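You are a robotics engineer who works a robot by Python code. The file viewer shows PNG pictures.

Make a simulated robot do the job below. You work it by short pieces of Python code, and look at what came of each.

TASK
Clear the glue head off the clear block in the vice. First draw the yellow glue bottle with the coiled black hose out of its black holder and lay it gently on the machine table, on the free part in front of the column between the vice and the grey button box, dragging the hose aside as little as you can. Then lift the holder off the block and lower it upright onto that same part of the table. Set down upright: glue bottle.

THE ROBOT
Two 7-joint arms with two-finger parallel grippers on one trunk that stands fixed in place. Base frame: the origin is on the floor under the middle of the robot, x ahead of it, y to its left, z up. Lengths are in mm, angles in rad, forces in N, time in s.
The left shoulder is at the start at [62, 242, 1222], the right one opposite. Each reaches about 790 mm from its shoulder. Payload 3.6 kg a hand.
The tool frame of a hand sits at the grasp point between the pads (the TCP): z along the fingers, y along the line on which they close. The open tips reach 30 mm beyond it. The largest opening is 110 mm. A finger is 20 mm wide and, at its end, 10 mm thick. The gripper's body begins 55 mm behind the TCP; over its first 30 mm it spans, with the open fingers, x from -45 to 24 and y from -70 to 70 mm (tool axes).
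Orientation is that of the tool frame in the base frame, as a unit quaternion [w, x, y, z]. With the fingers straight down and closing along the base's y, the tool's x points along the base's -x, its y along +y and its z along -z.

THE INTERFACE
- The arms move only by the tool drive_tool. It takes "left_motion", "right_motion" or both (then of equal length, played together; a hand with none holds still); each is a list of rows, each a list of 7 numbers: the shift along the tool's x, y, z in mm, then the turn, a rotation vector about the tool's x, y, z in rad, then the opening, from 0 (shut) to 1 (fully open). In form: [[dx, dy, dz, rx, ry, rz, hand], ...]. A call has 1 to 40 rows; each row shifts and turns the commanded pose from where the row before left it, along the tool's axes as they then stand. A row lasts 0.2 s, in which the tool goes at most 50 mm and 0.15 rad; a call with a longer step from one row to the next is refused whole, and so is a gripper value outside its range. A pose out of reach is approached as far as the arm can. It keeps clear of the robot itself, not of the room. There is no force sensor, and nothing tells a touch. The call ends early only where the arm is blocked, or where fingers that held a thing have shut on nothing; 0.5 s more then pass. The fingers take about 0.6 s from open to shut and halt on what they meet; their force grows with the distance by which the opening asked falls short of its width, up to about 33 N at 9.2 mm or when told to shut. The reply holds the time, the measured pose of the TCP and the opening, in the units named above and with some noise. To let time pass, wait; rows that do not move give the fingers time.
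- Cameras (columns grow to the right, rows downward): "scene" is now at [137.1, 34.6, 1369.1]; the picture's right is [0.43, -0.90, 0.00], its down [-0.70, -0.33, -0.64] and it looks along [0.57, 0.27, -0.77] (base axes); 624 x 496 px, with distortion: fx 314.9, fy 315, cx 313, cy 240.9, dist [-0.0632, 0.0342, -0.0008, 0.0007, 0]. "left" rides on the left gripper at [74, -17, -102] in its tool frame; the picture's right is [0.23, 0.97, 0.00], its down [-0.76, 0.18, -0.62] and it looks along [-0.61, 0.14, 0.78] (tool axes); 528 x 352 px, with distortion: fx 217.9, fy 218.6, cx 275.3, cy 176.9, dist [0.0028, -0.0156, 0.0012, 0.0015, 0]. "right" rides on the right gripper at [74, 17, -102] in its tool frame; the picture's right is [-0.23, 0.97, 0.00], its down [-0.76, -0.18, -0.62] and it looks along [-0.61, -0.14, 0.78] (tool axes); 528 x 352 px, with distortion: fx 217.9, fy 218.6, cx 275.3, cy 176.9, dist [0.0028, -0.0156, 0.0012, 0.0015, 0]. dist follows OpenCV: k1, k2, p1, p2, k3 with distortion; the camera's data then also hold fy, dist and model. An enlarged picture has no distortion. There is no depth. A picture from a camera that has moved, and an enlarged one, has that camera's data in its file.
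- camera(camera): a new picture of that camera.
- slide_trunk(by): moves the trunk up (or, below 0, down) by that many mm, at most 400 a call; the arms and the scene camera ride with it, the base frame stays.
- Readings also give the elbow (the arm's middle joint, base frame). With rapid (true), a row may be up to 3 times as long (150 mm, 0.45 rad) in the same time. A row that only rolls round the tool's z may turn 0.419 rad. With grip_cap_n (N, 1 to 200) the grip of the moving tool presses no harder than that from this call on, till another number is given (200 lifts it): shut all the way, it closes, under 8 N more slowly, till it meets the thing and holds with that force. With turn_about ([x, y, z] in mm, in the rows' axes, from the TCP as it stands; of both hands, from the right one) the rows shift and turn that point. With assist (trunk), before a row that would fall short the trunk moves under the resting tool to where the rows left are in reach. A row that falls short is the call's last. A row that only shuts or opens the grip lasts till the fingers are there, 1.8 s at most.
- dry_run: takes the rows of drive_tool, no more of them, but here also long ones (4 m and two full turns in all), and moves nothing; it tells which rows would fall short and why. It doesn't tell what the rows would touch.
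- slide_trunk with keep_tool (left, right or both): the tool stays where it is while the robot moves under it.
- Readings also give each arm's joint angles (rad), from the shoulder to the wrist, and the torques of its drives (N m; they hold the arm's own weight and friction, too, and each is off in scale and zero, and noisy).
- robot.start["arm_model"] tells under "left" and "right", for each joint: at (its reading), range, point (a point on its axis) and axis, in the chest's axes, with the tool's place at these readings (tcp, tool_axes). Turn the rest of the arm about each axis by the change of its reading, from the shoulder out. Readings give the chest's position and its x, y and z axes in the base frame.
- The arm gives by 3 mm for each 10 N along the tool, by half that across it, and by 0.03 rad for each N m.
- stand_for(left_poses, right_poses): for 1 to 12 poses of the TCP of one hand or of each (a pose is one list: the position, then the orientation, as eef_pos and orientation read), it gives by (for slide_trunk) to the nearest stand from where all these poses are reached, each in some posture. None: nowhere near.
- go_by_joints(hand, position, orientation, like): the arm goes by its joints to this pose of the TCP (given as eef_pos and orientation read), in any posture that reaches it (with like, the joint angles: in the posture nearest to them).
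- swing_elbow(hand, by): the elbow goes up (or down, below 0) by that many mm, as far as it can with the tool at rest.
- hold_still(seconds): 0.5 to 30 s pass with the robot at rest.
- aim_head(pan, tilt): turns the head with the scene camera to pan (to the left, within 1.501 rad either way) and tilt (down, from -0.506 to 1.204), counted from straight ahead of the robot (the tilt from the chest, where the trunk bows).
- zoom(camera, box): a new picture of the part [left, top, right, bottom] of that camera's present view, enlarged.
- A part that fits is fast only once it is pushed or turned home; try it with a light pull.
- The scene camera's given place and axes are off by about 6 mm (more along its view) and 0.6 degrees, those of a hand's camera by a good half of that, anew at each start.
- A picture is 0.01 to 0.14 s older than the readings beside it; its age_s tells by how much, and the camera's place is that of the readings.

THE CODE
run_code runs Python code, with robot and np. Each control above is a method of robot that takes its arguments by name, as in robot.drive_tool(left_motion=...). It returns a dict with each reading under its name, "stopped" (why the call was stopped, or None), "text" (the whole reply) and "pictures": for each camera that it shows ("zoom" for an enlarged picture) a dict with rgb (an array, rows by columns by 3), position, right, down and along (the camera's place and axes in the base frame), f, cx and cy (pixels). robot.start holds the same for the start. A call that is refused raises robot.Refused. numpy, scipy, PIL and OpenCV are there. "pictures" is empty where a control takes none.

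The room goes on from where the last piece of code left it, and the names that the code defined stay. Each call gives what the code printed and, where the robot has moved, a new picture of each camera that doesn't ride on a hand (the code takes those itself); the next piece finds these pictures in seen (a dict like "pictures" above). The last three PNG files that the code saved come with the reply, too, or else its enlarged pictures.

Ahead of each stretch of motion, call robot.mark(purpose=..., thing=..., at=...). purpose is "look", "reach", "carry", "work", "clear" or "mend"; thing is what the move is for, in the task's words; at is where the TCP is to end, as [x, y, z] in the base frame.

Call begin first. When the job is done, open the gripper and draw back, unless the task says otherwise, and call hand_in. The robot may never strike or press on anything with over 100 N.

Request:
begin()

```text
The code runs in /workdir/runs/start0.
time_s: 0.0
left_eef_pos: [346.1, 385.0, 1224.6]
left_orientation: [0.0, -0.001, 1.0, 0.0]
left_width: 110.0
left_joint angles: [0.218, 2.334, 0.066, 2.011, 2.852, -1.693, 0.876]
left_joint torques: [4.97, 10.68, 3.99, -6.18, 0.01, -0.06, -0.11]
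left_elbow: [67.4, 464.0, 1443.0]
right_eef_pos: [410.8, -2.5, 1196.0]
right_orientation: [-0.001, 0.0, 1.0, 0.001]
right_width: 110.0
right_joint angles: [2.187, 0.218, -1.646, 1.628, -1.703, 1.925, -2.37]
right_joint torques: [12.74, 1.11, 5.43, -4.23, 0.01, 0.13, -0.15]
right_elbow: [336.2, -282.2, 1367.5]
trunk travel left (down, up): [-337.0, 426.0]
chest position: [43.1, -0.6, 1224.0]
chest axes: [[0.9932, 0.0, -0.1164], [0.0, 1.0, -0.0002], [0.1164, 0.0002, 0.9932]]
head pan, tilt: [0.443, 0.881]
at 0 s; pictures: scene
```

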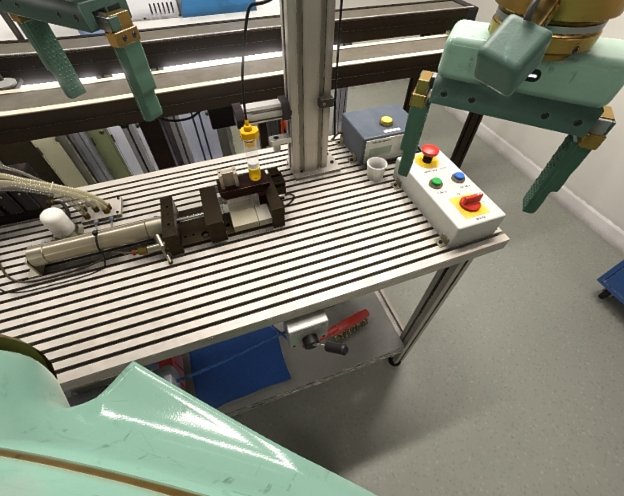

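```python
from PIL import Image
print({k:v for k,v in robot.start.items() if k not in('pictures','text')})
s=robot.start['pictures']['scene']
print({k:v for k,v in s.items() if k!='rgb'})
z=robot.zoom(camera='scene',box=[190,110,320,240])
print({k:v for k,v in z['pictures']['zoom'].items() if k!='rgb'}, z['pictures']['zoom']['rgb'].shape)
Image.fromarray(z['pictures']['zoom']['rgb']).save('z1.png')
l=robot.camera(camera='left'); r=robot.camera(camera='right')
Image.fromarray(l['pictures']['left']['rgb']).save('l.png')
Image.fromarray(r['pictures']['right']['rgb']).save('r.png')
P0={'z':z['pictures']['zoom'],'l':l['pictures']['left'],'r':r['pictures']['right'],'s':s}
```

```text
{'stopped': None, 'time_s': 0.0, 'left_eef_pos': [346.1, 385.0, 1224.6], 'left_orientation': [0.0, -0.001, 1.0, 0.0], 'left_width': 110.0, 'left_joint angles': [0.218, 2.334, 0.066, 2.011, 2.852, -1.693, 0.876], 'left_joint torques': [4.97, 10.68, 3.99, -6.18, 0.01, -0.06, -0.11], 'left_elbow': [67.4, 464.0, 1443.0], 'right_eef_pos': [410.8, -2.5, 1196.0], 'right_orientation': [-0.001, 0.0, 1.0, 0.001], 'right_width': 110.0, 'right_joint angles': [2.187, 0.218, -1.646, 1.628, -1.703, 1.925, -2.37], 'right_joint torques': [12.74, 1.11, 5.43, -4.23, 0.01, 0.13, -0.15], 'right_elbow': [336.2, -282.2, 1367.5], 'trunk travel left (down, up)': [-337.0, 426.0], 'chest position': [43.1, -0.6, 1224.0], 'chest axes': [[0.9932, 0.0, -0.1164], [0.0, 1.0, -0.0002], [0.1164, 0.0002, 0.9932]], 'head pan, tilt': [0.443, 0.881], 'arm_model': {'left': {'at': [0.21904, 2.33351, 0.06545, 2.01062, 2.85204, -1.69367, 0.87685], 'range': [[-1.15192, 2.96706], [-0.40143, 2.56563], [-2.56563, 2.56563], [0.03491, 2.51327], [-2.86234, 2.86234], [-2.86234, 2.86234], [-3.00197, 3.00197]], 'point': [[19.4, 173.5, 0.2], [19.4,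 241.5, 0.3], [5.4, 309.2, 63.4], [0.6, 465.7, 218.4], [94.9, 452.1, 234.9], [278.2, 383.8, 225.4], [284.6, 383.8, 170.7]], 'axis': [[0.0, -1.0, -0.0002], [0.976, 0.0, 0.2177], [0.1504, -0.7228, -0.6744], [0.2209, 0.6895, -0.6898], [-0.936, 0.3487, 0.0488], [-0.7192, -0.5548, 0.4182], [-0.1175, -0.0006, 0.9931]], 'slides': [False, False, False, False, False, False, False], 'tcp': [300.5, 383.9, 36.7], 'tool_axes': [[-0.9931, -0.001, -0.1175], [-0.0011, 1.0, 0.0005], [0.1175, 0.0006, -0.9931]]}, 'right': {'at': [2.18725, 0.21782, -1.64585, 1.62874, -1.70414, 1.92527, -2.36981], 'range': [[-1.15192, 2.96706], [-0.40143, 2.56563], [-2.56563, 2.56563], [0.03491, 2.51327], [-2.86234, 2.86234], [-2.86234, 2.86234], [-3.00197, 3.00197]], 'point': [[19.5, -173.9, 0.2], [19.5, -241.9, 0.2], [94.0, -262.1, 53.0], [274.3, -281.0, 178.2], [313.8, -194.9, 197.6], [347.6, -2.1, 203.6], [354.0, -2.1, 149.0]], 'axis': [[0.0, -1.0, -0.0002], [0.5785, 0.0001, -0.8157], [0.7964, -0.2162, 0.5648], [-0.5636, 0.0731, 0.8228], [0.1726, 0.9845, 0.0308], [-0.5421, 0.6208, -0.5664], [0.1156, 0.0005, -0.9933]], 'slides': [False, False, False, False, False, False, False], 'tcp': [369.6, -2.0, 14.9], 'tool_axes': [[-0.9933, -0.0001, -0.1156], [-0.0001, 1.0, 0.0004], [0.1156, 0.0005, -0.9933]]}}}
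{'position': array([ 137.1,   34.6, 1369.1]), 'right': array([ 0.4284, -0.9036,  0.    ]), 'down': array([-0.697 , -0.3305, -0.6364]), 'along': array([ 0.575 ,  0.2727, -0.7714]), 'f': 314.9, 'cx': 313.0, 'cy': 240.9, 'fy': 315.0, 'dist': array([-0.0632,  0.0342, -0.0008,  0.0007,  0.    ]), 'model': 'radial', 'age_s': 0.056}
{'position': array([ 137.1,   34.6, 1369.1]), 'right': array([ 0.4284, -0.9036,  0.    ]), 'down': array([-0.697 , -0.3305, -0.6364]), 'along': array([ 0.575 ,  0.2727, -0.7714]), 'f': 1182.8, 'cx': 533.9, 'cy': 499.7, 'age_s': 0.056} (497, 624, 3)
at 0 s; pictures: z1.png, l.png, r.png
```

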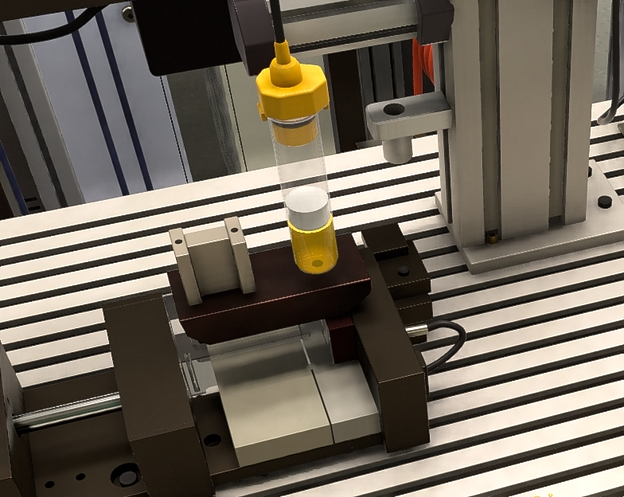

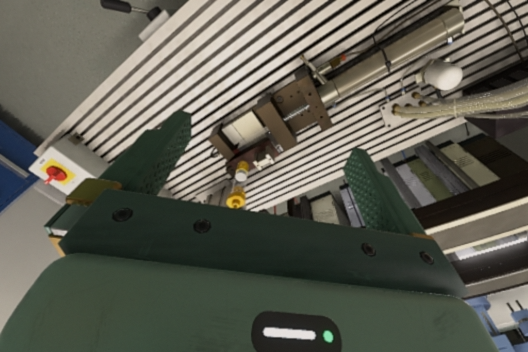

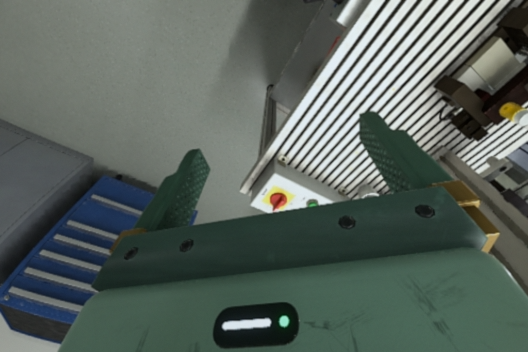

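```python
def Z(cam,box,name):
    z=robot.zoom(camera=cam,box=box)['pictures']['zoom']
    Image.fromarray(z['rgb']).save(name+'.png'); print(name,z['rgb'].shape,{k:v for k,v in z.items() if k!='rgb'})
    return z
zl=Z('left',[195,105,315,215],'zl')
zr=Z('right',[408,20,528,160],'zr')
zs=Z('scene',[180,0,420,200],'zs')
```

```text
zl (354, 528, 3) {'position': array([ 272.3,  367.2, 1326.2]), 'right': array([-0.228 ,  0.9737,  0.002 ]), 'down': array([0.7604, 0.1768, 0.6249]), 'along': array([ 0.608 ,  0.1439, -0.7807]), 'f': 702.9, 'cx': 329.8, 'cy': 231.8, 'age_s': 0.046}
zr (354, 528, 3) {'position': array([ 337.5,   15.1, 1296.5]), 'right': array([2.264e-01, 9.741e-01, 4.000e-04]), 'down': array([ 0.7629, -0.1775,  0.6216]), 'along': array([ 0.6057, -0.1405, -0.7832]), 'f': 513.6, 'cx': -208.7, 'cy': 394.0, 'age_s': 0.043}
zs (497, 624, 3) {'position': array([ 137.1,   34.6, 1369.1]), 'right': array([ 0.4284, -0.9036,  0.    ]), 'down': array([-0.697 , -0.3305, -0.6364]), 'along': array([ 0.575 ,  0.2727, -0.7714]), 'f': 757.1, 'cx': 344.8, 'cy': 595.0, 'age_s': 0.056}
at 0 s; pictures: zl.png, zr.png, zs.png
```

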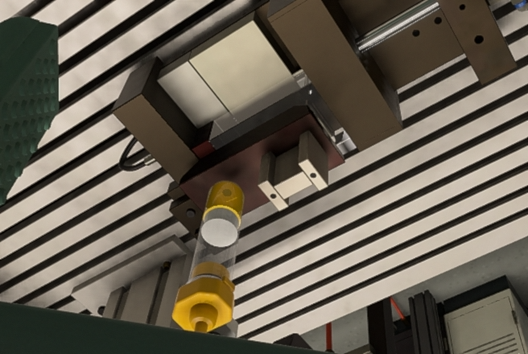

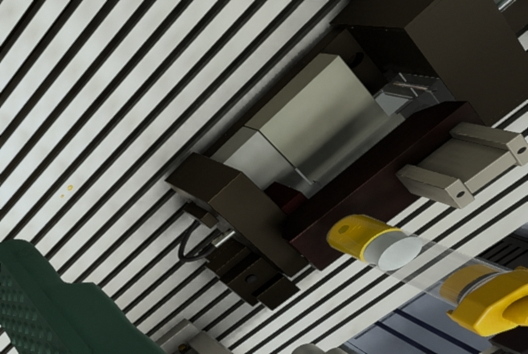

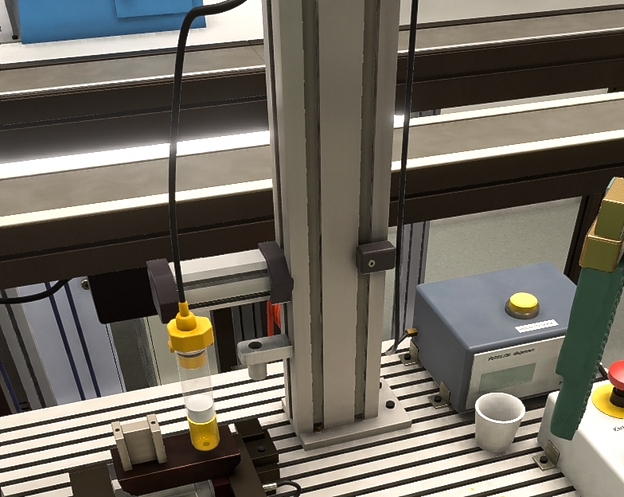

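```python
import cv2
def ray(p,u,v):
    if 'dist' in p:
        K=np.array([[p['f'],0,p['cx']],[0,p.get('fy',p['f']),p['cy']],[0,0,1]])
        x,y=cv2.undistortPoints(np.array([[[u,v]]],float),K,np.array(p['dist']))[0,0]
    else: x,y=(u-p['cx'])/p['f'],(v-p['cy'])/p['f']
    d=np.array(p['along'])+x*np.array(p['right'])+y*np.array(p['down'])
    return np.array(p['position'],float),d/np.linalg.norm(d)
def tri(*obs):
    A=np.zeros((3,3));b=np.zeros(3);R=[]
    for p,u,v in obs:
        o,d=ray(p,u,v);M=np.eye(3)-np.outer(d,d);A+=M;b+=M@o;R.append((o,M))
    X=np.linalg.solve(A,b)
    return X.round(1),[round(float(np.linalg.norm(M@(X-o))),1) for o,M in R]
def onz(p,u,v,z):
    o,d=ray(p,u,v);return (o+d*(z-o[2])/d[2]).round(1)
def proj(p,X):
    d=np.array(X,float)-p['position'];c=np.array([d@p['right'],d@p['down'],d@p['along']])
    if 'dist' in p:
        K=np.array([[p['f'],0,p['cx']],[0,p.get('fy',p['f']),p['cy']],[0,0,1]])
        return cv2.projectPoints(c[None],np.zeros(3),np.zeros(3),K,np.array(p['dist']))[0][0,0]
    return np.array([p['cx']+p['f']*c[0]/c[2],p['cy']+p['f']*c[1]/c[2]])
z1=P0['z']
print('foot dot',tri((z1,317,263),(zl,226,192),(zr,346,231)))
print('white top',tri((z1,307,199),(zl,219,232),(zr,401,253)))
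print('hole L',tri((z1,179,241),(zl,314,177),(zr,521,150)))
print('hole R',tri((z1,235,230),(zl,274,197),(zr,461,194)))
print('jaw corner',tri((z1,385,378),(zl,142,93)),tri((z1,425,370),(zl,113,112),(zr,165,180)))
def up(p,name,k=2):
    im=Image.fromarray(p['rgb']);im.resize((im.width*k,im.height*k),Image.LANCZOS).save(name+'.png')
za=Z('scene',[215,115,295,180],'za');zb=Z('scene',[210,160,290,225],'zb')
zc=Z('left',[215,130,285,180],'zc')
up(za,'za');up(zb,'zb');up(zc,'zc')
```

```text
foot dot (array([553.7, 363.2, 945.7]), [2.4, 2.0, 2.1])
white top (array([553.8, 363.3, 987.2]), [2.7, 1.4, 1.9])
hole L (array([506.3, 413.1, 976.6]), [2.9, 0.6, 2.5])
hole R (array([526.7, 392.4, 976.6]), [2.6, 0.9, 2.0])
jaw corner (array([505.9, 299. , 925.1]), [3.3, 3.3]) (array([523.5, 276.2, 908.4]), [15.8, 7.1, 22.3])
za (497, 624, 3) {'position': array([ 137.1,   34.6, 1369.1]), 'right': array([ 0.4284, -0.9036,  0.    ]), 'down': array([-0.697 , -0.3305, -0.6364]), 'along': array([ 0.575 ,  0.2727, -0.7714]), 'f': 2349.1, 'cx': 750.2, 'cy': 951.6, 'age_s': 0.056}
zb (497, 624, 3) {'position': array([ 137.1,   34.6, 1369.1]), 'right': array([ 0.4284, -0.9036,  0.    ]), 'down': array([-0.697 , -0.3305, -0.6364]), 'along': array([ 0.575 ,  0.2727, -0.7714]), 'f': 2379.2, 'cx': 791.9, 'cy': 616.7, 'age_s': 0.056}
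zc (354, 528, 3) {'position': array([ 272.3,  367.2, 1326.2]), 'right': array([-0.228 ,  0.9737,  0.002 ]), 'down': array([0.7604, 0.1768, 0.6249]), 'along': array([ 0.608 ,  0.1439, -0.7807]), 'f': 1545.1, 'cx': 443.6, 'cy': 332.2, 'age_s': 0.046}
at 0 s; pictures: za.png, zb.png, zc.png
```

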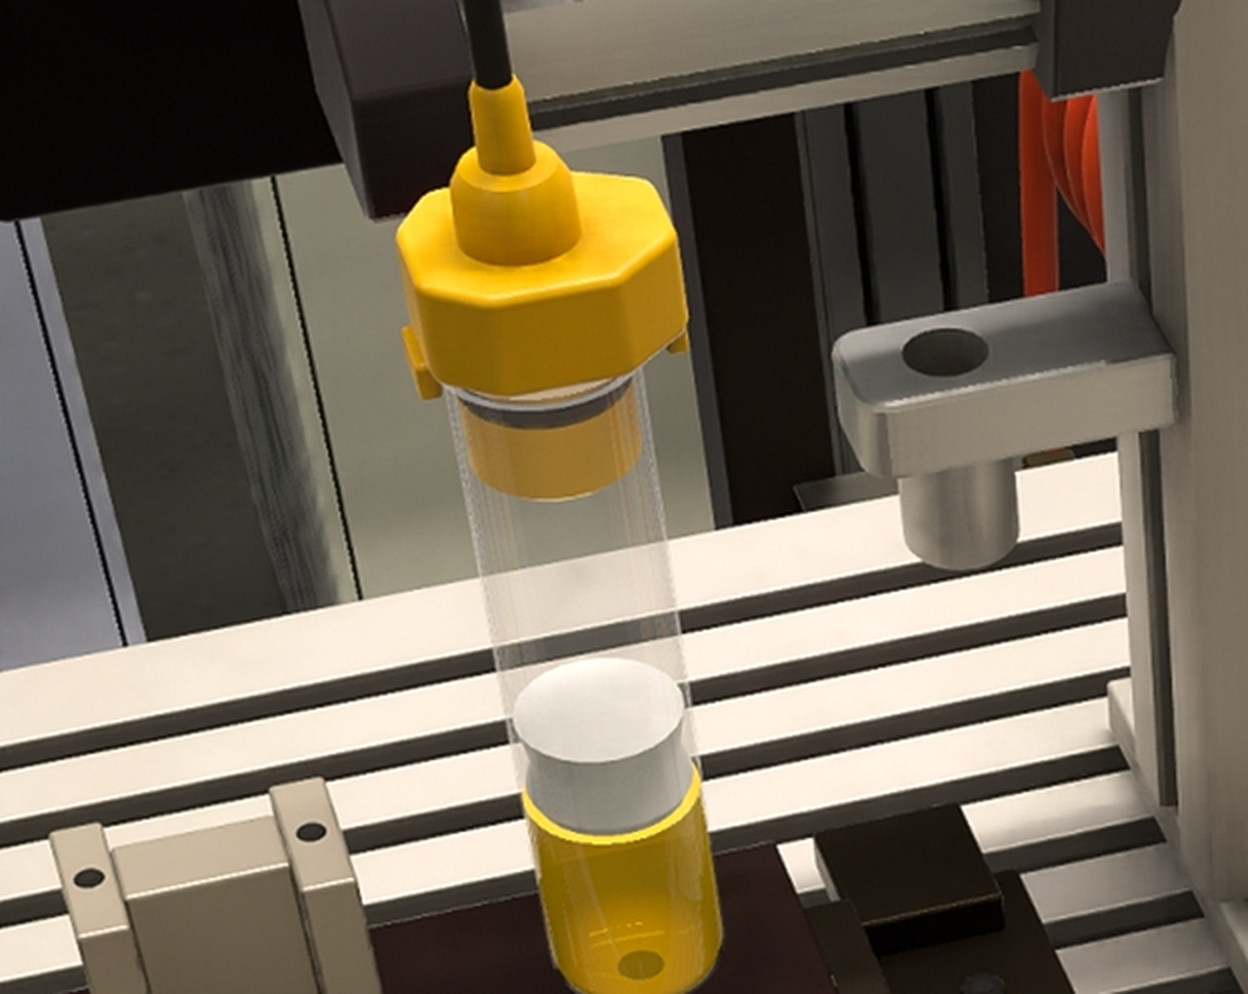

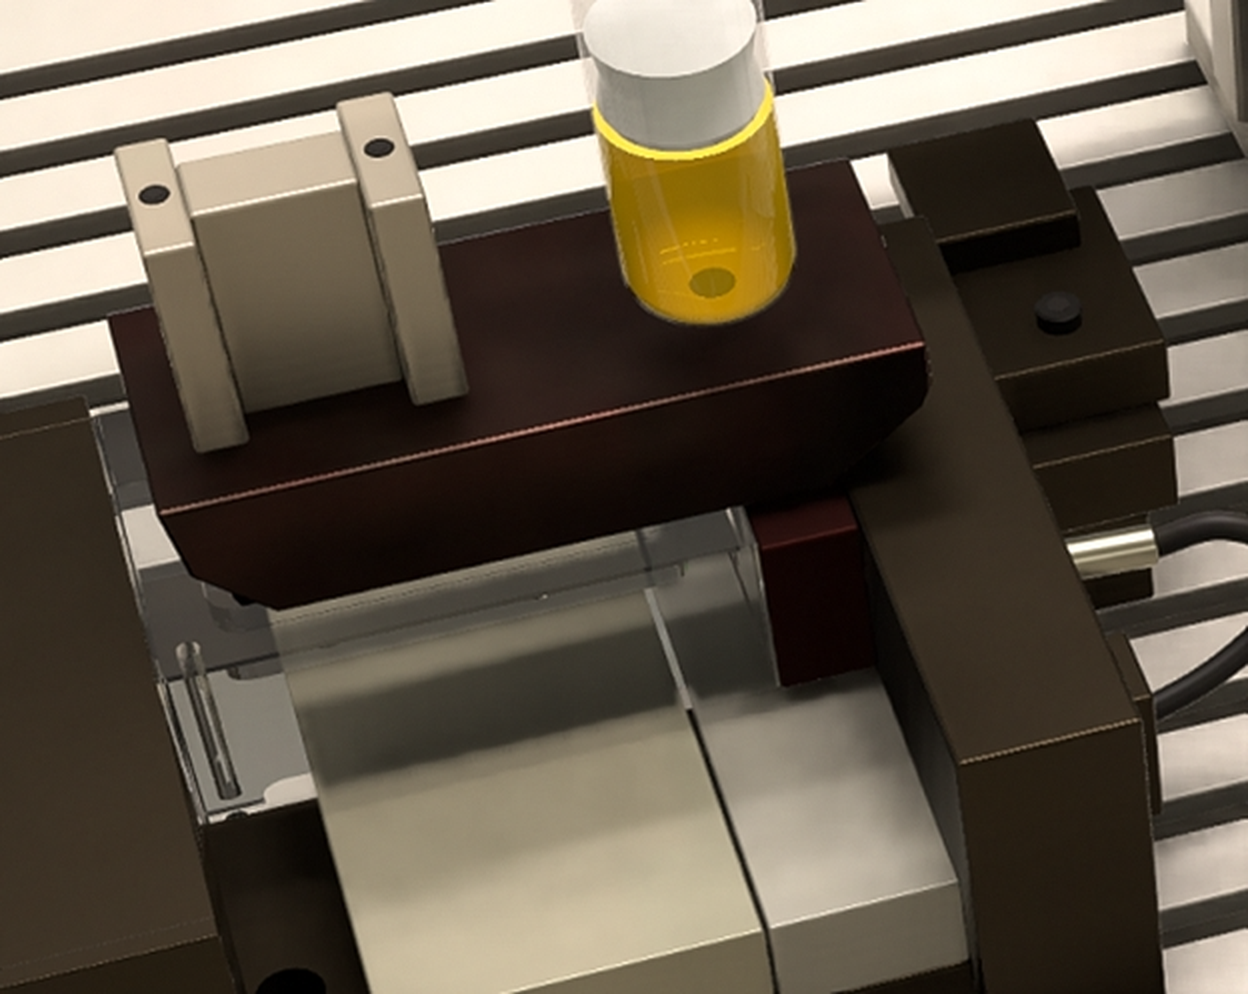

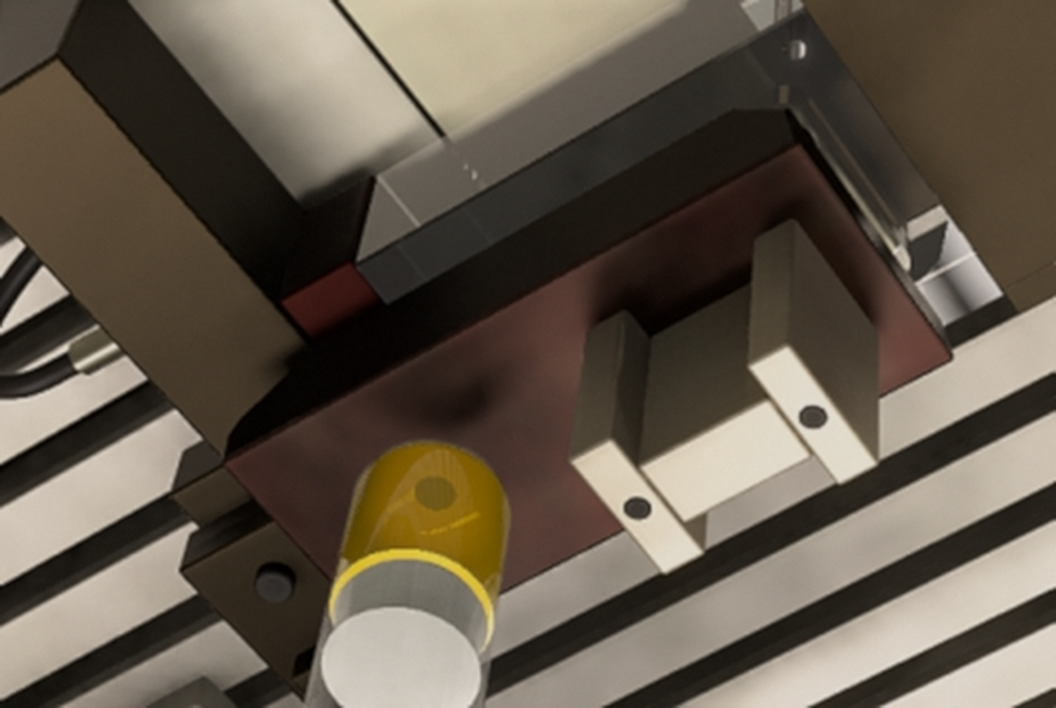

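```python
robot.mark(purpose='look',thing='coiled black hose',at=[410.8,-2.5,1196.0])
r=robot.aim_head(pan=0.55,tilt=0.45)
s2=robot.camera(camera='scene')['pictures']['scene'];up(s2,'s2')
print({k:v for k,v in s2.items() if k!='rgb'})
```

```text
{'position': array([ 147.3,   51. , 1407.8]), 'right': array([ 5.227e-01, -8.525e-01, -1.000e-04]), 'down': array([-0.3722, -0.2281, -0.8997]), 'along': array([ 0.767 ,  0.4703, -0.4365]), 'f': 314.9, 'cx': 313.0, 'cy': 240.9, 'fy': 315.0, 'dist': array([-0.0632,  0.0342, -0.0008,  0.0007,  0.    ]), 'model': 'radial', 'age_s': 0.04}
at 1 s; pictures: scene, s2.png
```

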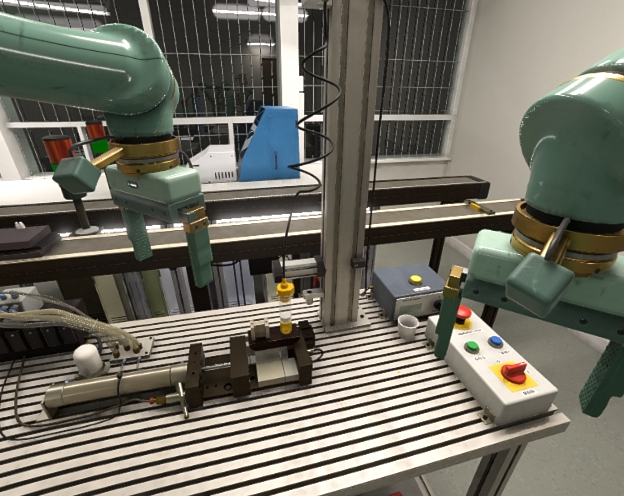

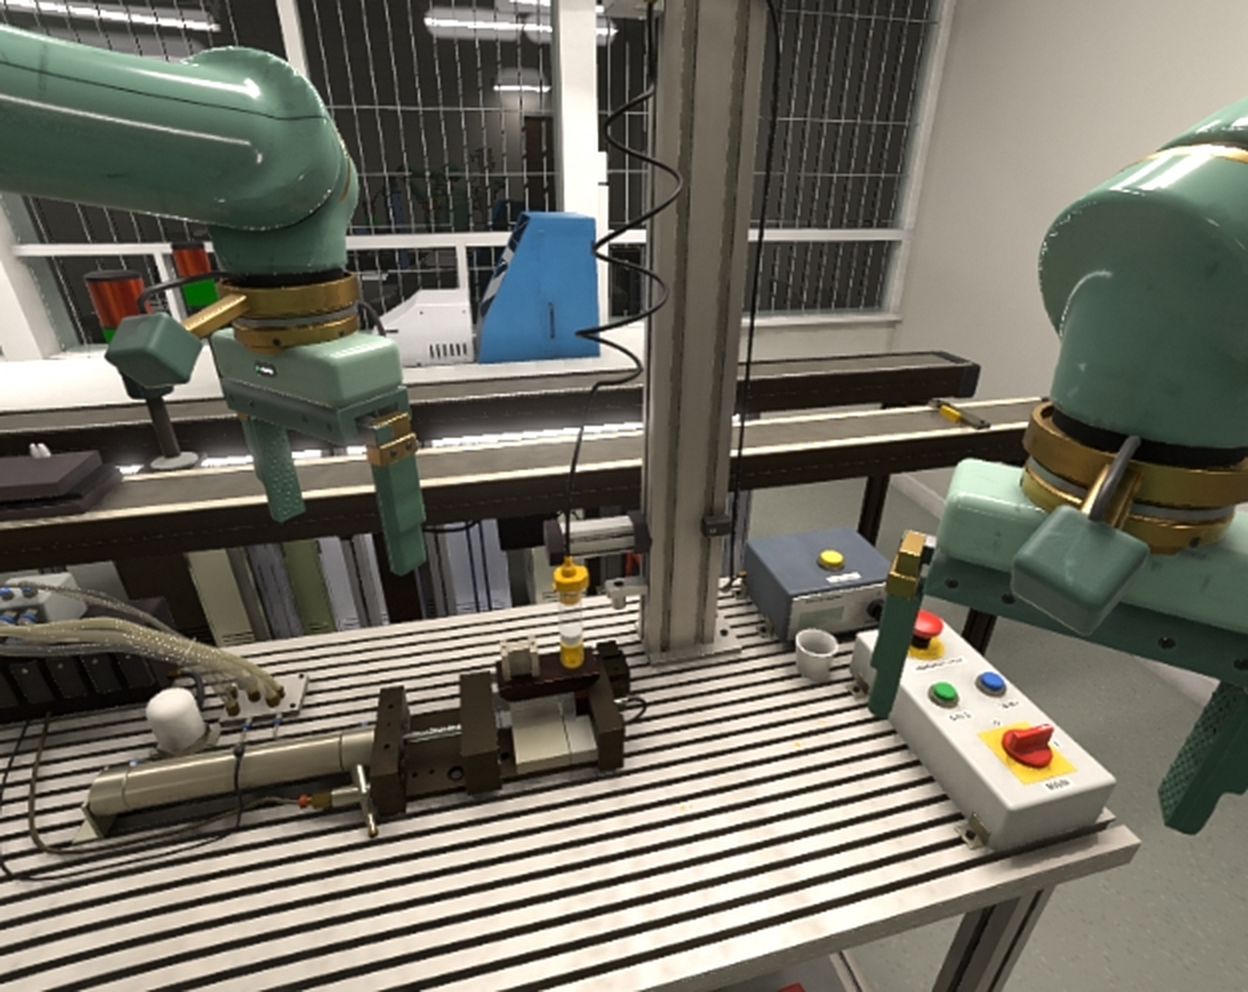

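```python
zh=Z('scene',[230,0,420,290],'zh');up(zh,'zh')
zt=Z('scene',[290,290,470,430],'zt');up(zt,'zt')
zk=Z('scene',[235,275,335,365],'zk');up(zk,'zk')
```

```text
zh (497, 624, 3) {'position': array([ 147.3,   51. , 1407.8]), 'right': array([ 5.227e-01, -8.525e-01, -1.000e-04]), 'down': array([-0.3722, -0.2281, -0.8997]), 'along': array([ 0.767 ,  0.4703, -0.4365]), 'f': 527.1, 'cx': 291.6, 'cy': 413.7, 'age_s': 0.04}
zt (497, 624, 3) {'position': array([ 147.3,   51. , 1407.8]), 'right': array([ 5.227e-01, -8.525e-01, -1.000e-04]), 'down': array([-0.3722, -0.2281, -0.8997]), 'along': array([ 0.767 ,  0.4703, -0.4365]), 'f': 1064.0, 'cx': 79.3, 'cy': -163.4, 'age_s': 0.04}
zk (497, 624, 3) {'position': array([ 147.3,   51. , 1407.8]), 'right': array([ 5.227e-01, -8.525e-01, -1.000e-04]), 'down': array([-0.3722, -0.2281, -0.8997]), 'along': array([ 0.767 ,  0.4703, -0.4365]), 'f': 1705.4, 'cx': 466.1, 'cy': -184.8, 'age_s': 0.04}
at 1 s; pictures: zh.png, zt.png, zk.png
```

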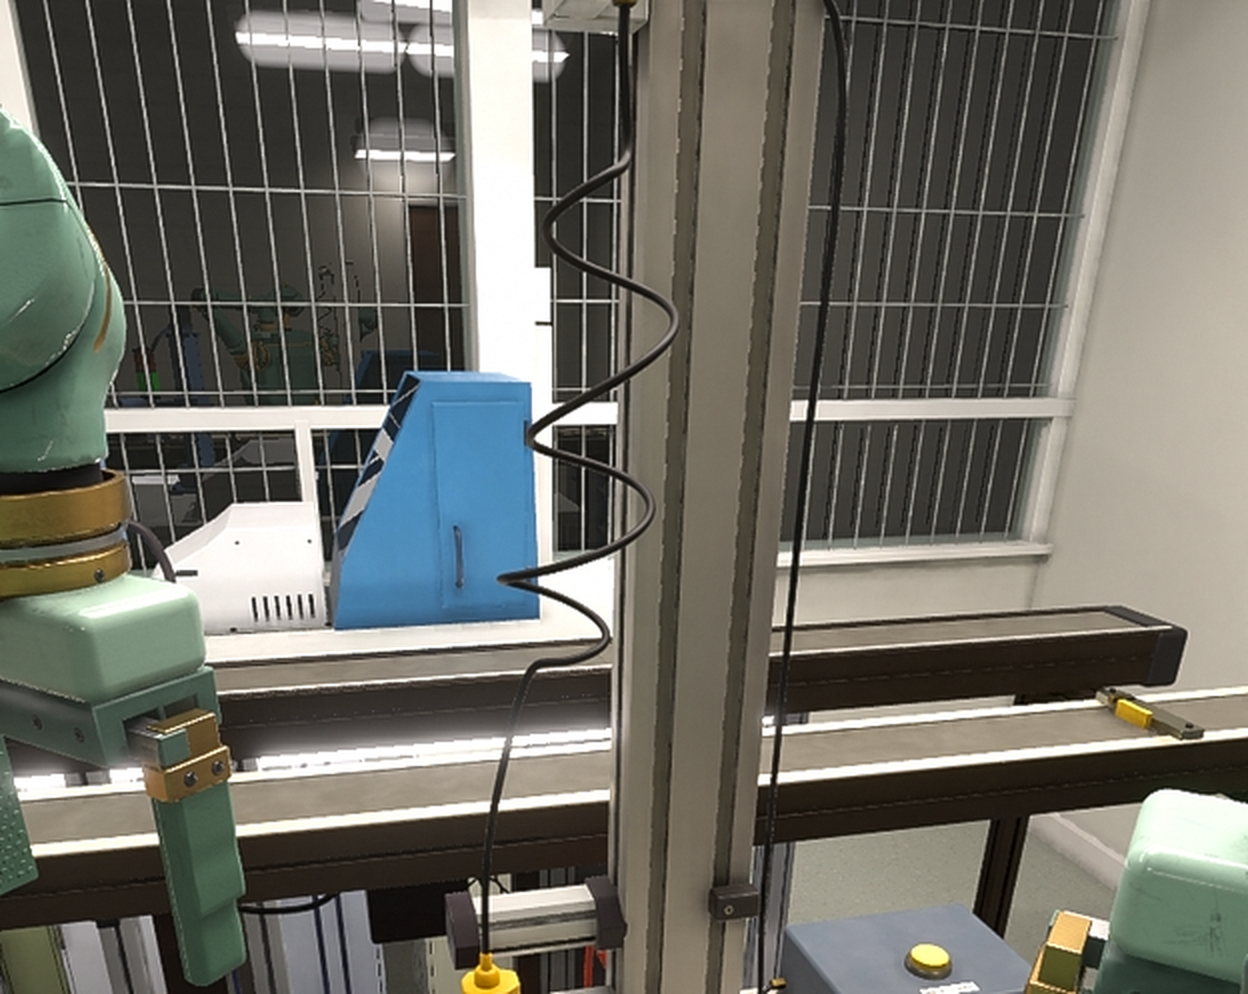

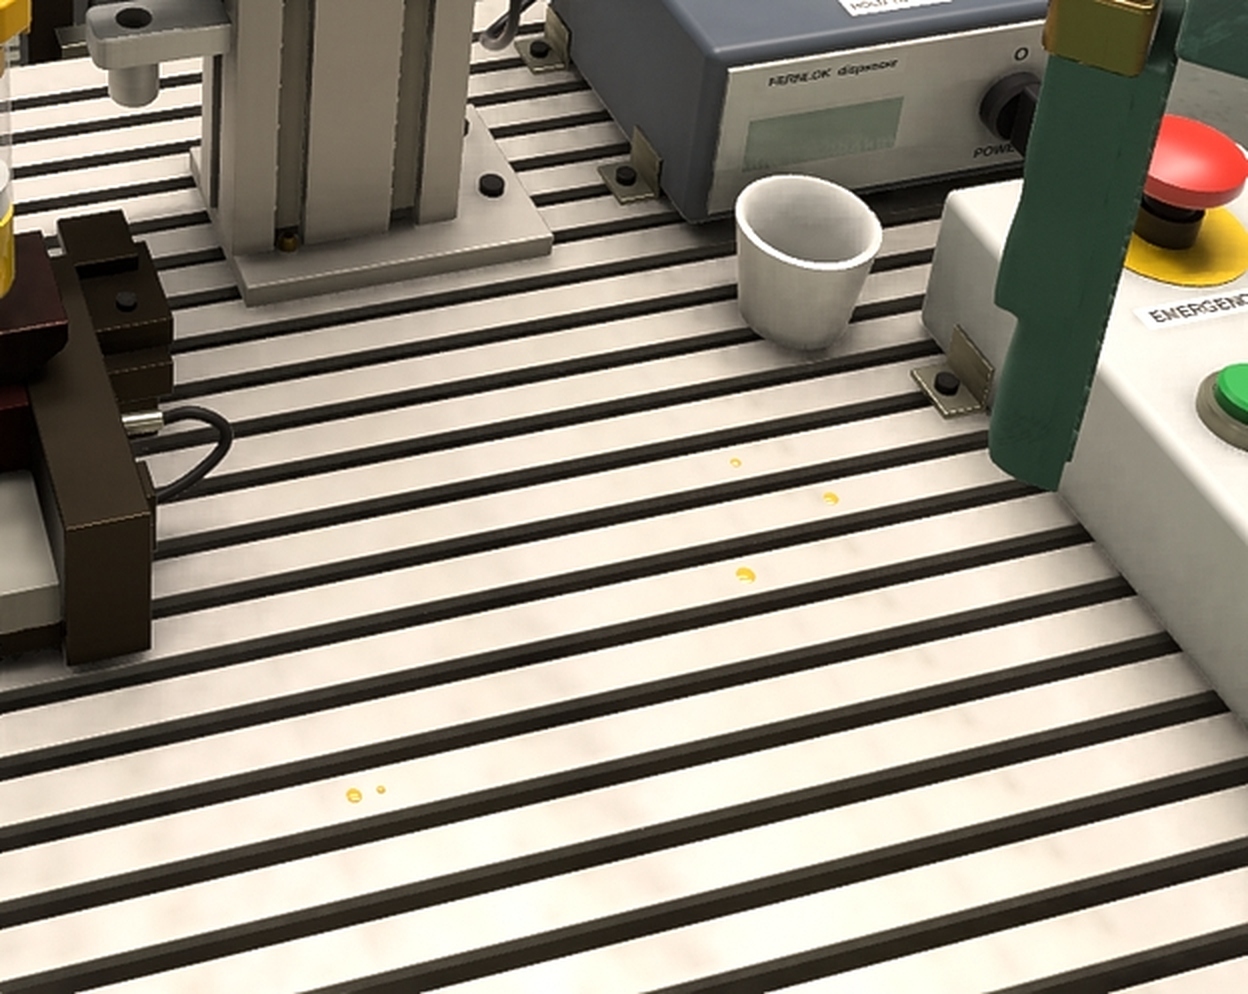

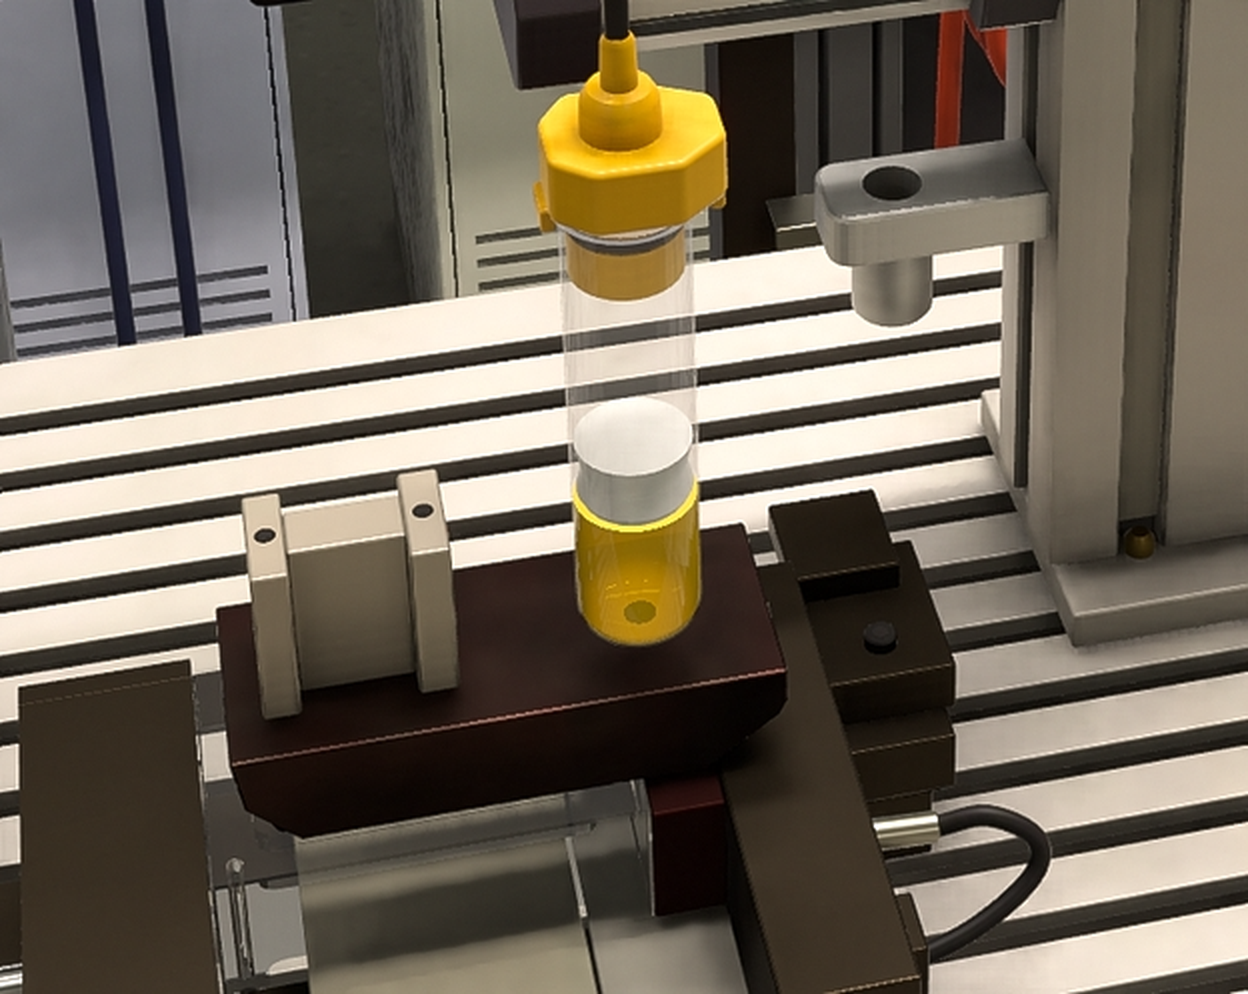

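```python
def h(p,u,v): return (p,(u+.5)/2-.5,(v+.5)/2-.5)
print('FL',tri(h(zb,161,513),h(zc,800,146),(zr,467,102),h(zk,234,766)))
print('FR',tri(h(zb,922,344),h(zc,226,462),(zr,287,240),h(zk,784,669)))
print('BL',tri(h(zb,108,316),h(zc,952,356),h(zk,217,608)))
print('BR',tri(h(zb,850,160),(zr,320,270),h(zk,744,523)))
print('holeL',tri(h(zb,153,194),h(zc,812,416),(zr,521,150),h(zk,264,535)))
print('holeR',tri(h(zb,379,148),h(zc,637,508),(zr,461,194),h(zk,422,511)))
print('dot',tri(h(zb,712,283),h(zc,435,492),(zr,346,231),h(zk,639,612)))
print('white',tri(h(za,599,710),(zl,219,232),(zr,401,253),h(zk,633,436)))
print('drop',tri(h(zt,354,796),(zr,70,188)))
print('bolt',tri(h(zb,1058,307),h(zc,273,583),h(zk,879,633),(zr,253,278)))
zl2=Z('left',[100,50,240,190],'zl2');up(zl2,'zl2')
zr2=Z('right',[330,60,470,200],'zr2');up(zr2,'zr2')
zl3=Z('left',[205,160,275,215],'zl3');up(zl3,'zl3')
```

```text
FL (array([483.6, 405.7, 944.1]), [1.8, 1.6, 3.7, 3.1])
FR (array([556.6, 332.5, 943.4]), [2.1, 1.6, 5.0, 4.3])
BL (array([507.1, 432.1, 952.7]), [1.2, 1.1, 1.4])
BR (array([593.6, 368.7, 937.1]), [1.4, 4.0, 2.8])
holeL (array([504.8, 412.8, 978.8]), [1.8, 1.9, 4.1, 3.7])
holeR (array([525.5, 392.3, 978.8]), [1.5, 1.9, 3.7, 3.6])
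dot (array([553.7, 364.3, 946.4]), [1.0, 2.4, 3.1, 3.3])
white (array([553.4, 363.9, 988.6]), [1.3, 2.2, 3.4, 3.7])
drop (array([518.6, 212.7, 858.1]), [2.6, 2.6])
bolt (array([601.3, 339.9, 914.9]), [1.2, 2.2, 3.7, 3.4])
zl2 (354, 528, 3) {'position': array([ 272.3,  367.2, 1326.2]), 'right': array([-0.228 ,  0.9737,  0.002 ]), 'down': array([0.7605, 0.1767, 0.6249]), 'along': array([ 0.608 ,  0.144 , -0.7808]), 'f': 543.2, 'cx': 530.7, 'cy': 321.4, 'age_s': 0.03}
zr2 (354, 528, 3) {'position': array([ 337.5,   15.1, 1296.5]), 'right': array([2.264e-01, 9.741e-01, 3.000e-04]), 'down': array([ 0.7629, -0.1775,  0.6216]), 'along': array([ 0.6056, -0.1405, -0.7832]), 'f': 545.3, 'cx': -51.2, 'cy': 296.5, 'age_s': 0.027}
zl3 (354, 528, 3) {'position': array([ 272.3,  367.2, 1326.2]), 'right': array([-0.228 ,  0.9737,  0.002 ]), 'down': array([0.7605, 0.1767, 0.6249]), 'along': array([ 0.608 ,  0.144 , -0.7808]), 'f': 1407.2, 'cx': 492.2, 'cy': 109.2, 'age_s': 0.03}
at 1 s; pictures: zl2.png, zr2.png, zl3.png
```

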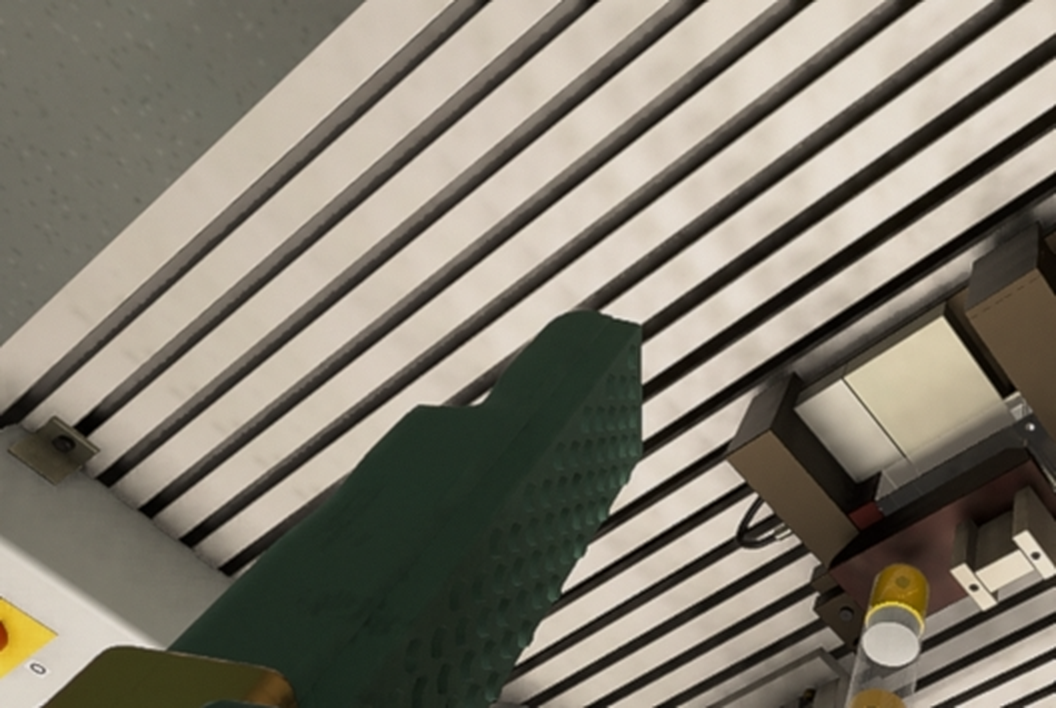

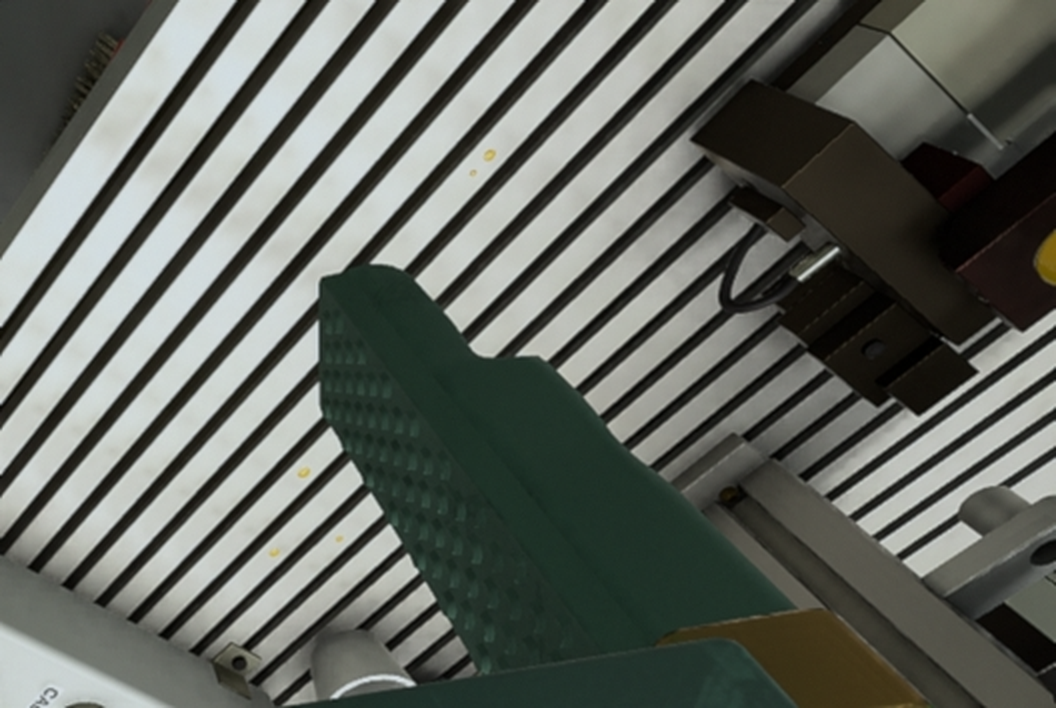

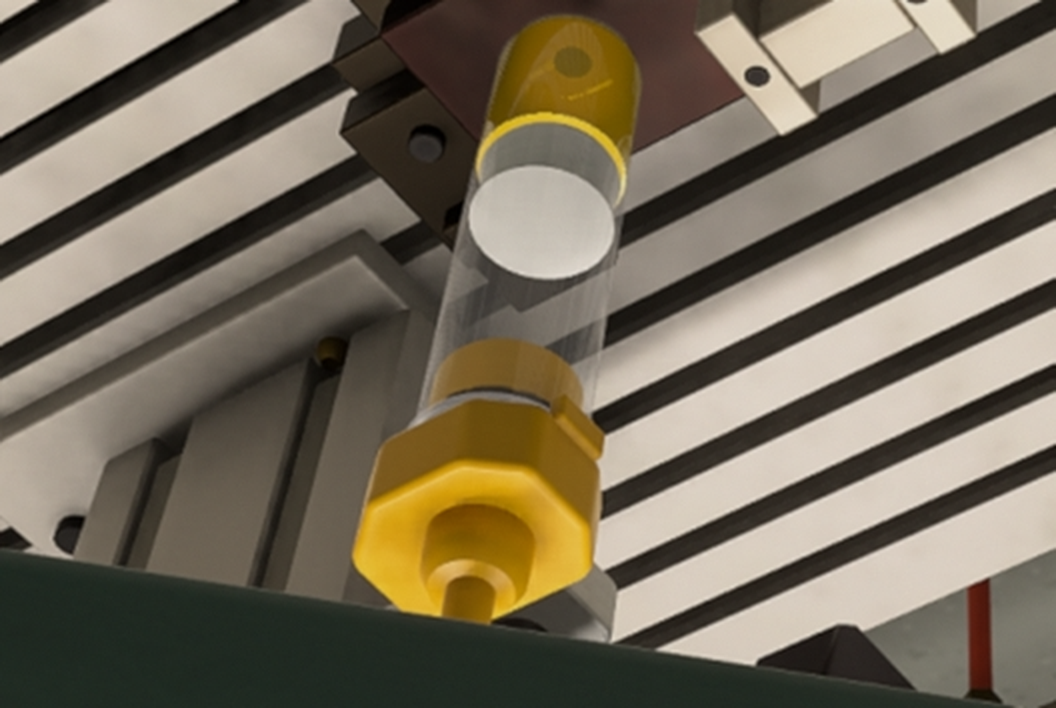

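```python
from scipy.optimize import least_squares
from scipy.spatial.transform import Rotation as Rot
for p in (z1,zs,za,zb,zh,zt,zk,s,s2): p['cam']='scene'
for p in (zl,zc,zl2,zl3,P0['l']): p['cam']='left'
for p in (zr,zr2,P0['r']): p['cam']='right'
OBS={
'FL':[h(zb,161,513),h(zc,800,146),(zr,467,102),h(zk,234,766)],
'FR':[h(zb,922,344),h(zc,226,462),h(zr2,956,271),h(zk,784,669)],
'BL':[h(zb,108,316),h(zc,952,356),h(zk,217,608)],
'BR':[h(zb,850,160),h(zr2,1022,331),h(zk,744,523)],
'holeL':[h(zb,153,194),h(zc,812,416),(zr,521,150),h(zk,264,535)],
'holeR':[h(zb,379,148),h(zc,637,508),(zr,461,194),h(zk,422,511)],
'dot':[h(zb,712,283),h(zc,435,492),(zr,346,231),h(zk,639,612)],
'white':[h(za,599,710),h(zl3,541,222),(zr,401,253),h(zk,633,436)],
'd1':[h(zt,354,796),h(zr2,489,155)],
'd2':[h(zt,745,575),h(zr2,304,472)],
'd3':[h(zt,831,498),h(zr2,274,552)],
'd4':[h(zt,736,463),h(zr2,339,539)],
'bolt':[h(zb,1058,307),h(zc,273,583),h(zk,879,633),h(zr2,874,350)],
'ball':[h(zk,1140,542),h(zl3,329,352),h(zr2,729,493),h(zt,288,241)],
'colFL':[h(zk,1073,617),h(zl3,356,255),h(zt,246,289)],
'jawFL':[h(zb,961,764),h(zc,59,57),h(zr2,851,122)],
'jawFR':[h(zb,1139,720),h(zl2,727,456),h(zr2,783,186)],
'jawbot':[h(zt,151,648),h(zr2,692,141)],
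'boxbolt':[h(zt,946,380),h(zr2,238,664)],
}
CI={'scene':0,'left':1,'right':2}
CE=np.zeros((3,6))
def corr(p,E=None):
    E=CE if E is None else E
    e=E[CI[p['cam']]];R=np.array([p['right'],p['down'],p['along']]).T
    q=dict(p);q['position']=p['position']+R@e[:3];R2=R@Rot.from_rotvec(e[3:]).as_matrix()
    q['right'],q['down'],q['along']=R2.T;return q
def BA(level=()):
    global CE,PT
    names=list(OBS);X0=np.array([tri(*OBS[n])[0] for n in names])
    sig=np.array([[3.5,3.5,6,.006,.006,.006],[2,2,3,.0035,.0035,.0035],[2,2,3,.0035,.0035,.0035]])
    def res(x):
        E=x[:18].reshape(3,6)*sig;X=x[18:].reshape(-1,3);r=list(x[:18]);cache={}
        for n,Xi in zip(names,X):
            for p,u,v in OBS[n]:
                if id(p) not in cache: cache[id(p)]=corr(p,E)
                q=cache[id(p)];d=np.linalg.norm(Xi-q['position'])
                r+=list((proj(q,Xi)-[u,v])/q['f']*d/0.5)
        for g in level:
            zz=np.array([X[names.index(n),2] for n in g]);r+=list((zz-zz.mean())/0.5)
        return np.array(r)
    o=least_squares(res,np.r_[np.zeros(18),X0.ravel()],loss='soft_l1',f_scale=2)
    CE=o.x[:18].reshape(3,6)*sig;PT=dict(zip(names,o.x[18:].reshape(-1,3)))
    print(CE.round(4))
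    for n in names: print(n,PT[n].round(1),tri(*[(corr(p),u,v) for p,u,v in OBS[n]])[1])
LV=[('FL','FR','BL','BR'),('d1','d2','d3','d4'),('holeL','holeR'),('jawFL','jawFR')]
BA(LV)
```

```text
[[-1.0601e+00  3.3720e+00 -3.1432e+00 -3.2000e-03  7.4000e-03 -1.9000e-03]
 [ 1.1659e+00 -3.3960e-01 -1.7037e+00 -1.5000e-03  2.7000e-03 -3.2000e-03]
 [-1.9972e+00  7.0990e-01 -1.4855e+00  1.0000e-03 -2.4000e-03 -2.0000e-04]]
FL [486.1 407.2 936. ] [0.2, 0.2, 0.2, 0.4]
FR [560.9 333.1 935.6] [0.3, 0.2, 0.3, 0.3]
BL [515.9 437.6 936.3] [0.0, 0.1, 0.1]
BR [590.5 362.9 936.2] [0.2, 0.2, 0.4]
holeL [508.  414.7 970.7] [0.2, 0.2, 0.4, 0.2]
holeR [528.9 393.9 971. ] [0.1, 0.2, 0.0, 0.1]
dot [557.5 365.4 938.5] [0.8, 0.4, 1.6, 0.5]
white [557.1 365.  981.4] [0.4, 0.2, 0.4, 0.2]
d1 [515.8 207.6 857.6] [0.0, 0.0]
d2 [648.2 136.7 857.7] [0.1, 0.1]
d3 [693.1 122.  857.7] [0.0, 0.0]
d4 [691.9 153.3 857.7] [0.3, 0.3]
bolt [608.4 341.  903.8] [0.2, 0.3, 0.4, 0.5]
ball [694.8 324.7 871.9] [0.2, 0.3, 0.1, 0.4]
colFL [668.5 327.6 868.5] [0.1, 0.2, 0.2]
jawFL [509.4 299.6 913.8] [0.3, 0.0, 0.2]
jawFR [526.7 282.5 914.1] [0.3, 0.4, 0.2]
jawbot [527.  282.  859.4] [0.6, 0.6]
boxbolt [762.7 101.3 861. ] [0.4, 0.4]
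at 1 s; pictures: none, as the robot has not moved
```

```python
d=(PT['FR']-PT['FL']+PT['BR']-PT['BL'])[:2];d/=np.linalg.norm(d)
U=np.array([d[0],d[1],0]);V=np.array([-d[1],d[0],0]);W=np.array([0,0,1.]);O=np.array([557.2,365.2,0])
print(U,np.degrees(np.arctan2(d[1],d[0])))
def T(u,v,z): return O+u*U+v*V+z*W
def iT(X): X=np.array(X)-O;return np.array([X@U,X@V,X[2]]).round(1)
for n in PT: print(n,iT(PT[n]))
def ortho(p,z,name,ur=(-150,400),vr=(-300,200),k=2):
    q=corr(p);us=np.arange(ur[0],ur[1],1/k);vs=np.arange(vr[1],vr[0],-1/k)
    uu,vv=np.meshgrid(us,vs);X=O+uu[...,None]*U+vv[...,None]*V+z*W-q['position']
    c=np.stack([X@q['right'],X@q['down'],X@q['along']],-1);x=c[...,0]/c[...,2];y=c[...,1]/c[...,2]
    if 'dist' in q:
        k1,k2,p1,p2,_=q['dist'];r2=x*x+y*y;f=1+k1*r2+k2*r2*r2
        x,y=x*f+2*p1*x*y+p2*(r2+2*x*x),y*f+p1*(r2+2*y*y)+2*p2*x*y
    im=cv2.remap(q['rgb'],(q['cx']+q['f']*x).astype('f4'),(q['cy']+q.get('fy',q['f'])*y).astype('f4'),cv2.INTER_CUBIC).copy()
    for u in range(ur[0],ur[1],50):
        cv2.line(im,((u-ur[0])*k,0),((u-ur[0])*k,im.shape[0]),(0,160,255),1);cv2.putText(im,str(u),((u-ur[0])*k+2,14),0,.5,(255,0,0),1)
    for v in range(vr[0],vr[1],50):
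        cv2.line(im,(0,(vr[1]-v)*k),(im.shape[1],(vr[1]-v)*k),(0,160,255),1);cv2.putText(im,str(v),(2,(vr[1]-v)*k-2),0,.5,(255,0,0),1)
    Image.fromarray(im).save(name+'.png')
zw=Z('scene',[220,260,520,490],'zw');zw['cam']='scene'
ortho(zw,858,'ortho')
# heights on the bottle's axis
def zax(p,u,v,xy=O[:2]):
    o,d=ray(corr(p),u,v);t=((xy-o[:2])@d[:2])/(d[:2]@d[:2]);return iT(o+t*d)
print('hose start',zax(*h(za,494,82)),'cap top',zax(*h(za,535,232)),'boss',zax(*h(za,518,230)),zax(*h(zl3,478,540)), 'plug bottom',zax(*h(za,556,447)))
print('barrel dia',(699-571)/2/zk['f']*((T(0,0,985)-corr(zk)['position'])@zk['along']))
for n,o in {'hose top':h(zh,626,5),'coil start':h(zh,624,160),'coil end':h(zh,535,668)}.items(): print(n,zax(*o))
print('bracket hole',iT(tri((corr(za),472,175),(corr(zk),445.5,91),(corr(zr2),522,276))[0]))
```

```text
[ 0.70814611 -0.70606593  0.        ] -44.91572305352357
FL [-80.  -20.4 936. ]
FR [ 25.3 -20.2 935.6]
BL [-80.4  22.2 936.3]
BR [ 25.2  21.9 936.2]
holeL [-6.980e+01  3.000e-01  9.707e+02]
holeR [-4.03e+01  4.00e-01  9.71e+02]
dot [1.000e-01 3.000e-01 9.385e+02]
white [ 1.000e-01 -2.000e-01  9.814e+02]
d1 [  82.  -140.9  857.6]
d2 [225.8 -97.6 857.7]
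d3 [268.  -76.3 857.7]
d4 [245.  -55.  857.7]
bolt [ 53.3  19.  903.8]
ball [126.   68.5 871.9]
colFL [105.4  52.  868.5]
jawFL [ 12.4 -80.2 913.8]
jawFR [ 36.8 -80.1 914.1]
jawbot [ 37.4 -80.3 859.4]
boxbolt [331.9 -41.7 861. ]
zw (497, 624, 3) {'position': array([ 147.3,   51. , 1407.8]), 'right': array([ 5.227e-01, -8.525e-01, -1.000e-04]), 'down': array([-0.3722, -0.2281, -0.8997]), 'along': array([ 0.767 ,  0.4703, -0.4365]), 'f': 636.3, 'cx': 193.9, 'cy': -30.7, 'age_s': 0.04}
hose start [ 8.0000e-01 -1.0000e-01  1.0715e+03] cap top [ 2.6000e+00 -3.0000e-01  1.0515e+03] boss [ 6.0000e-01 -1.0000e-01  1.0521e+03] [ 1.0000e-01 -1.0000e-01  1.0518e+03] plug bottom [ 8.0000e-01 -1.0000e-01  1.0215e+03]
barrel dia 24.387741300150758
hose top [  69.1  -19.4 1514.9]
coil start [  69.4  -19.5 1463. ]
coil end [  30.9   -6.2 1242.9]
bracket hole [ 72.   88.1 967.4]
at 1 s; pictures: zw.png, ortho.png
```

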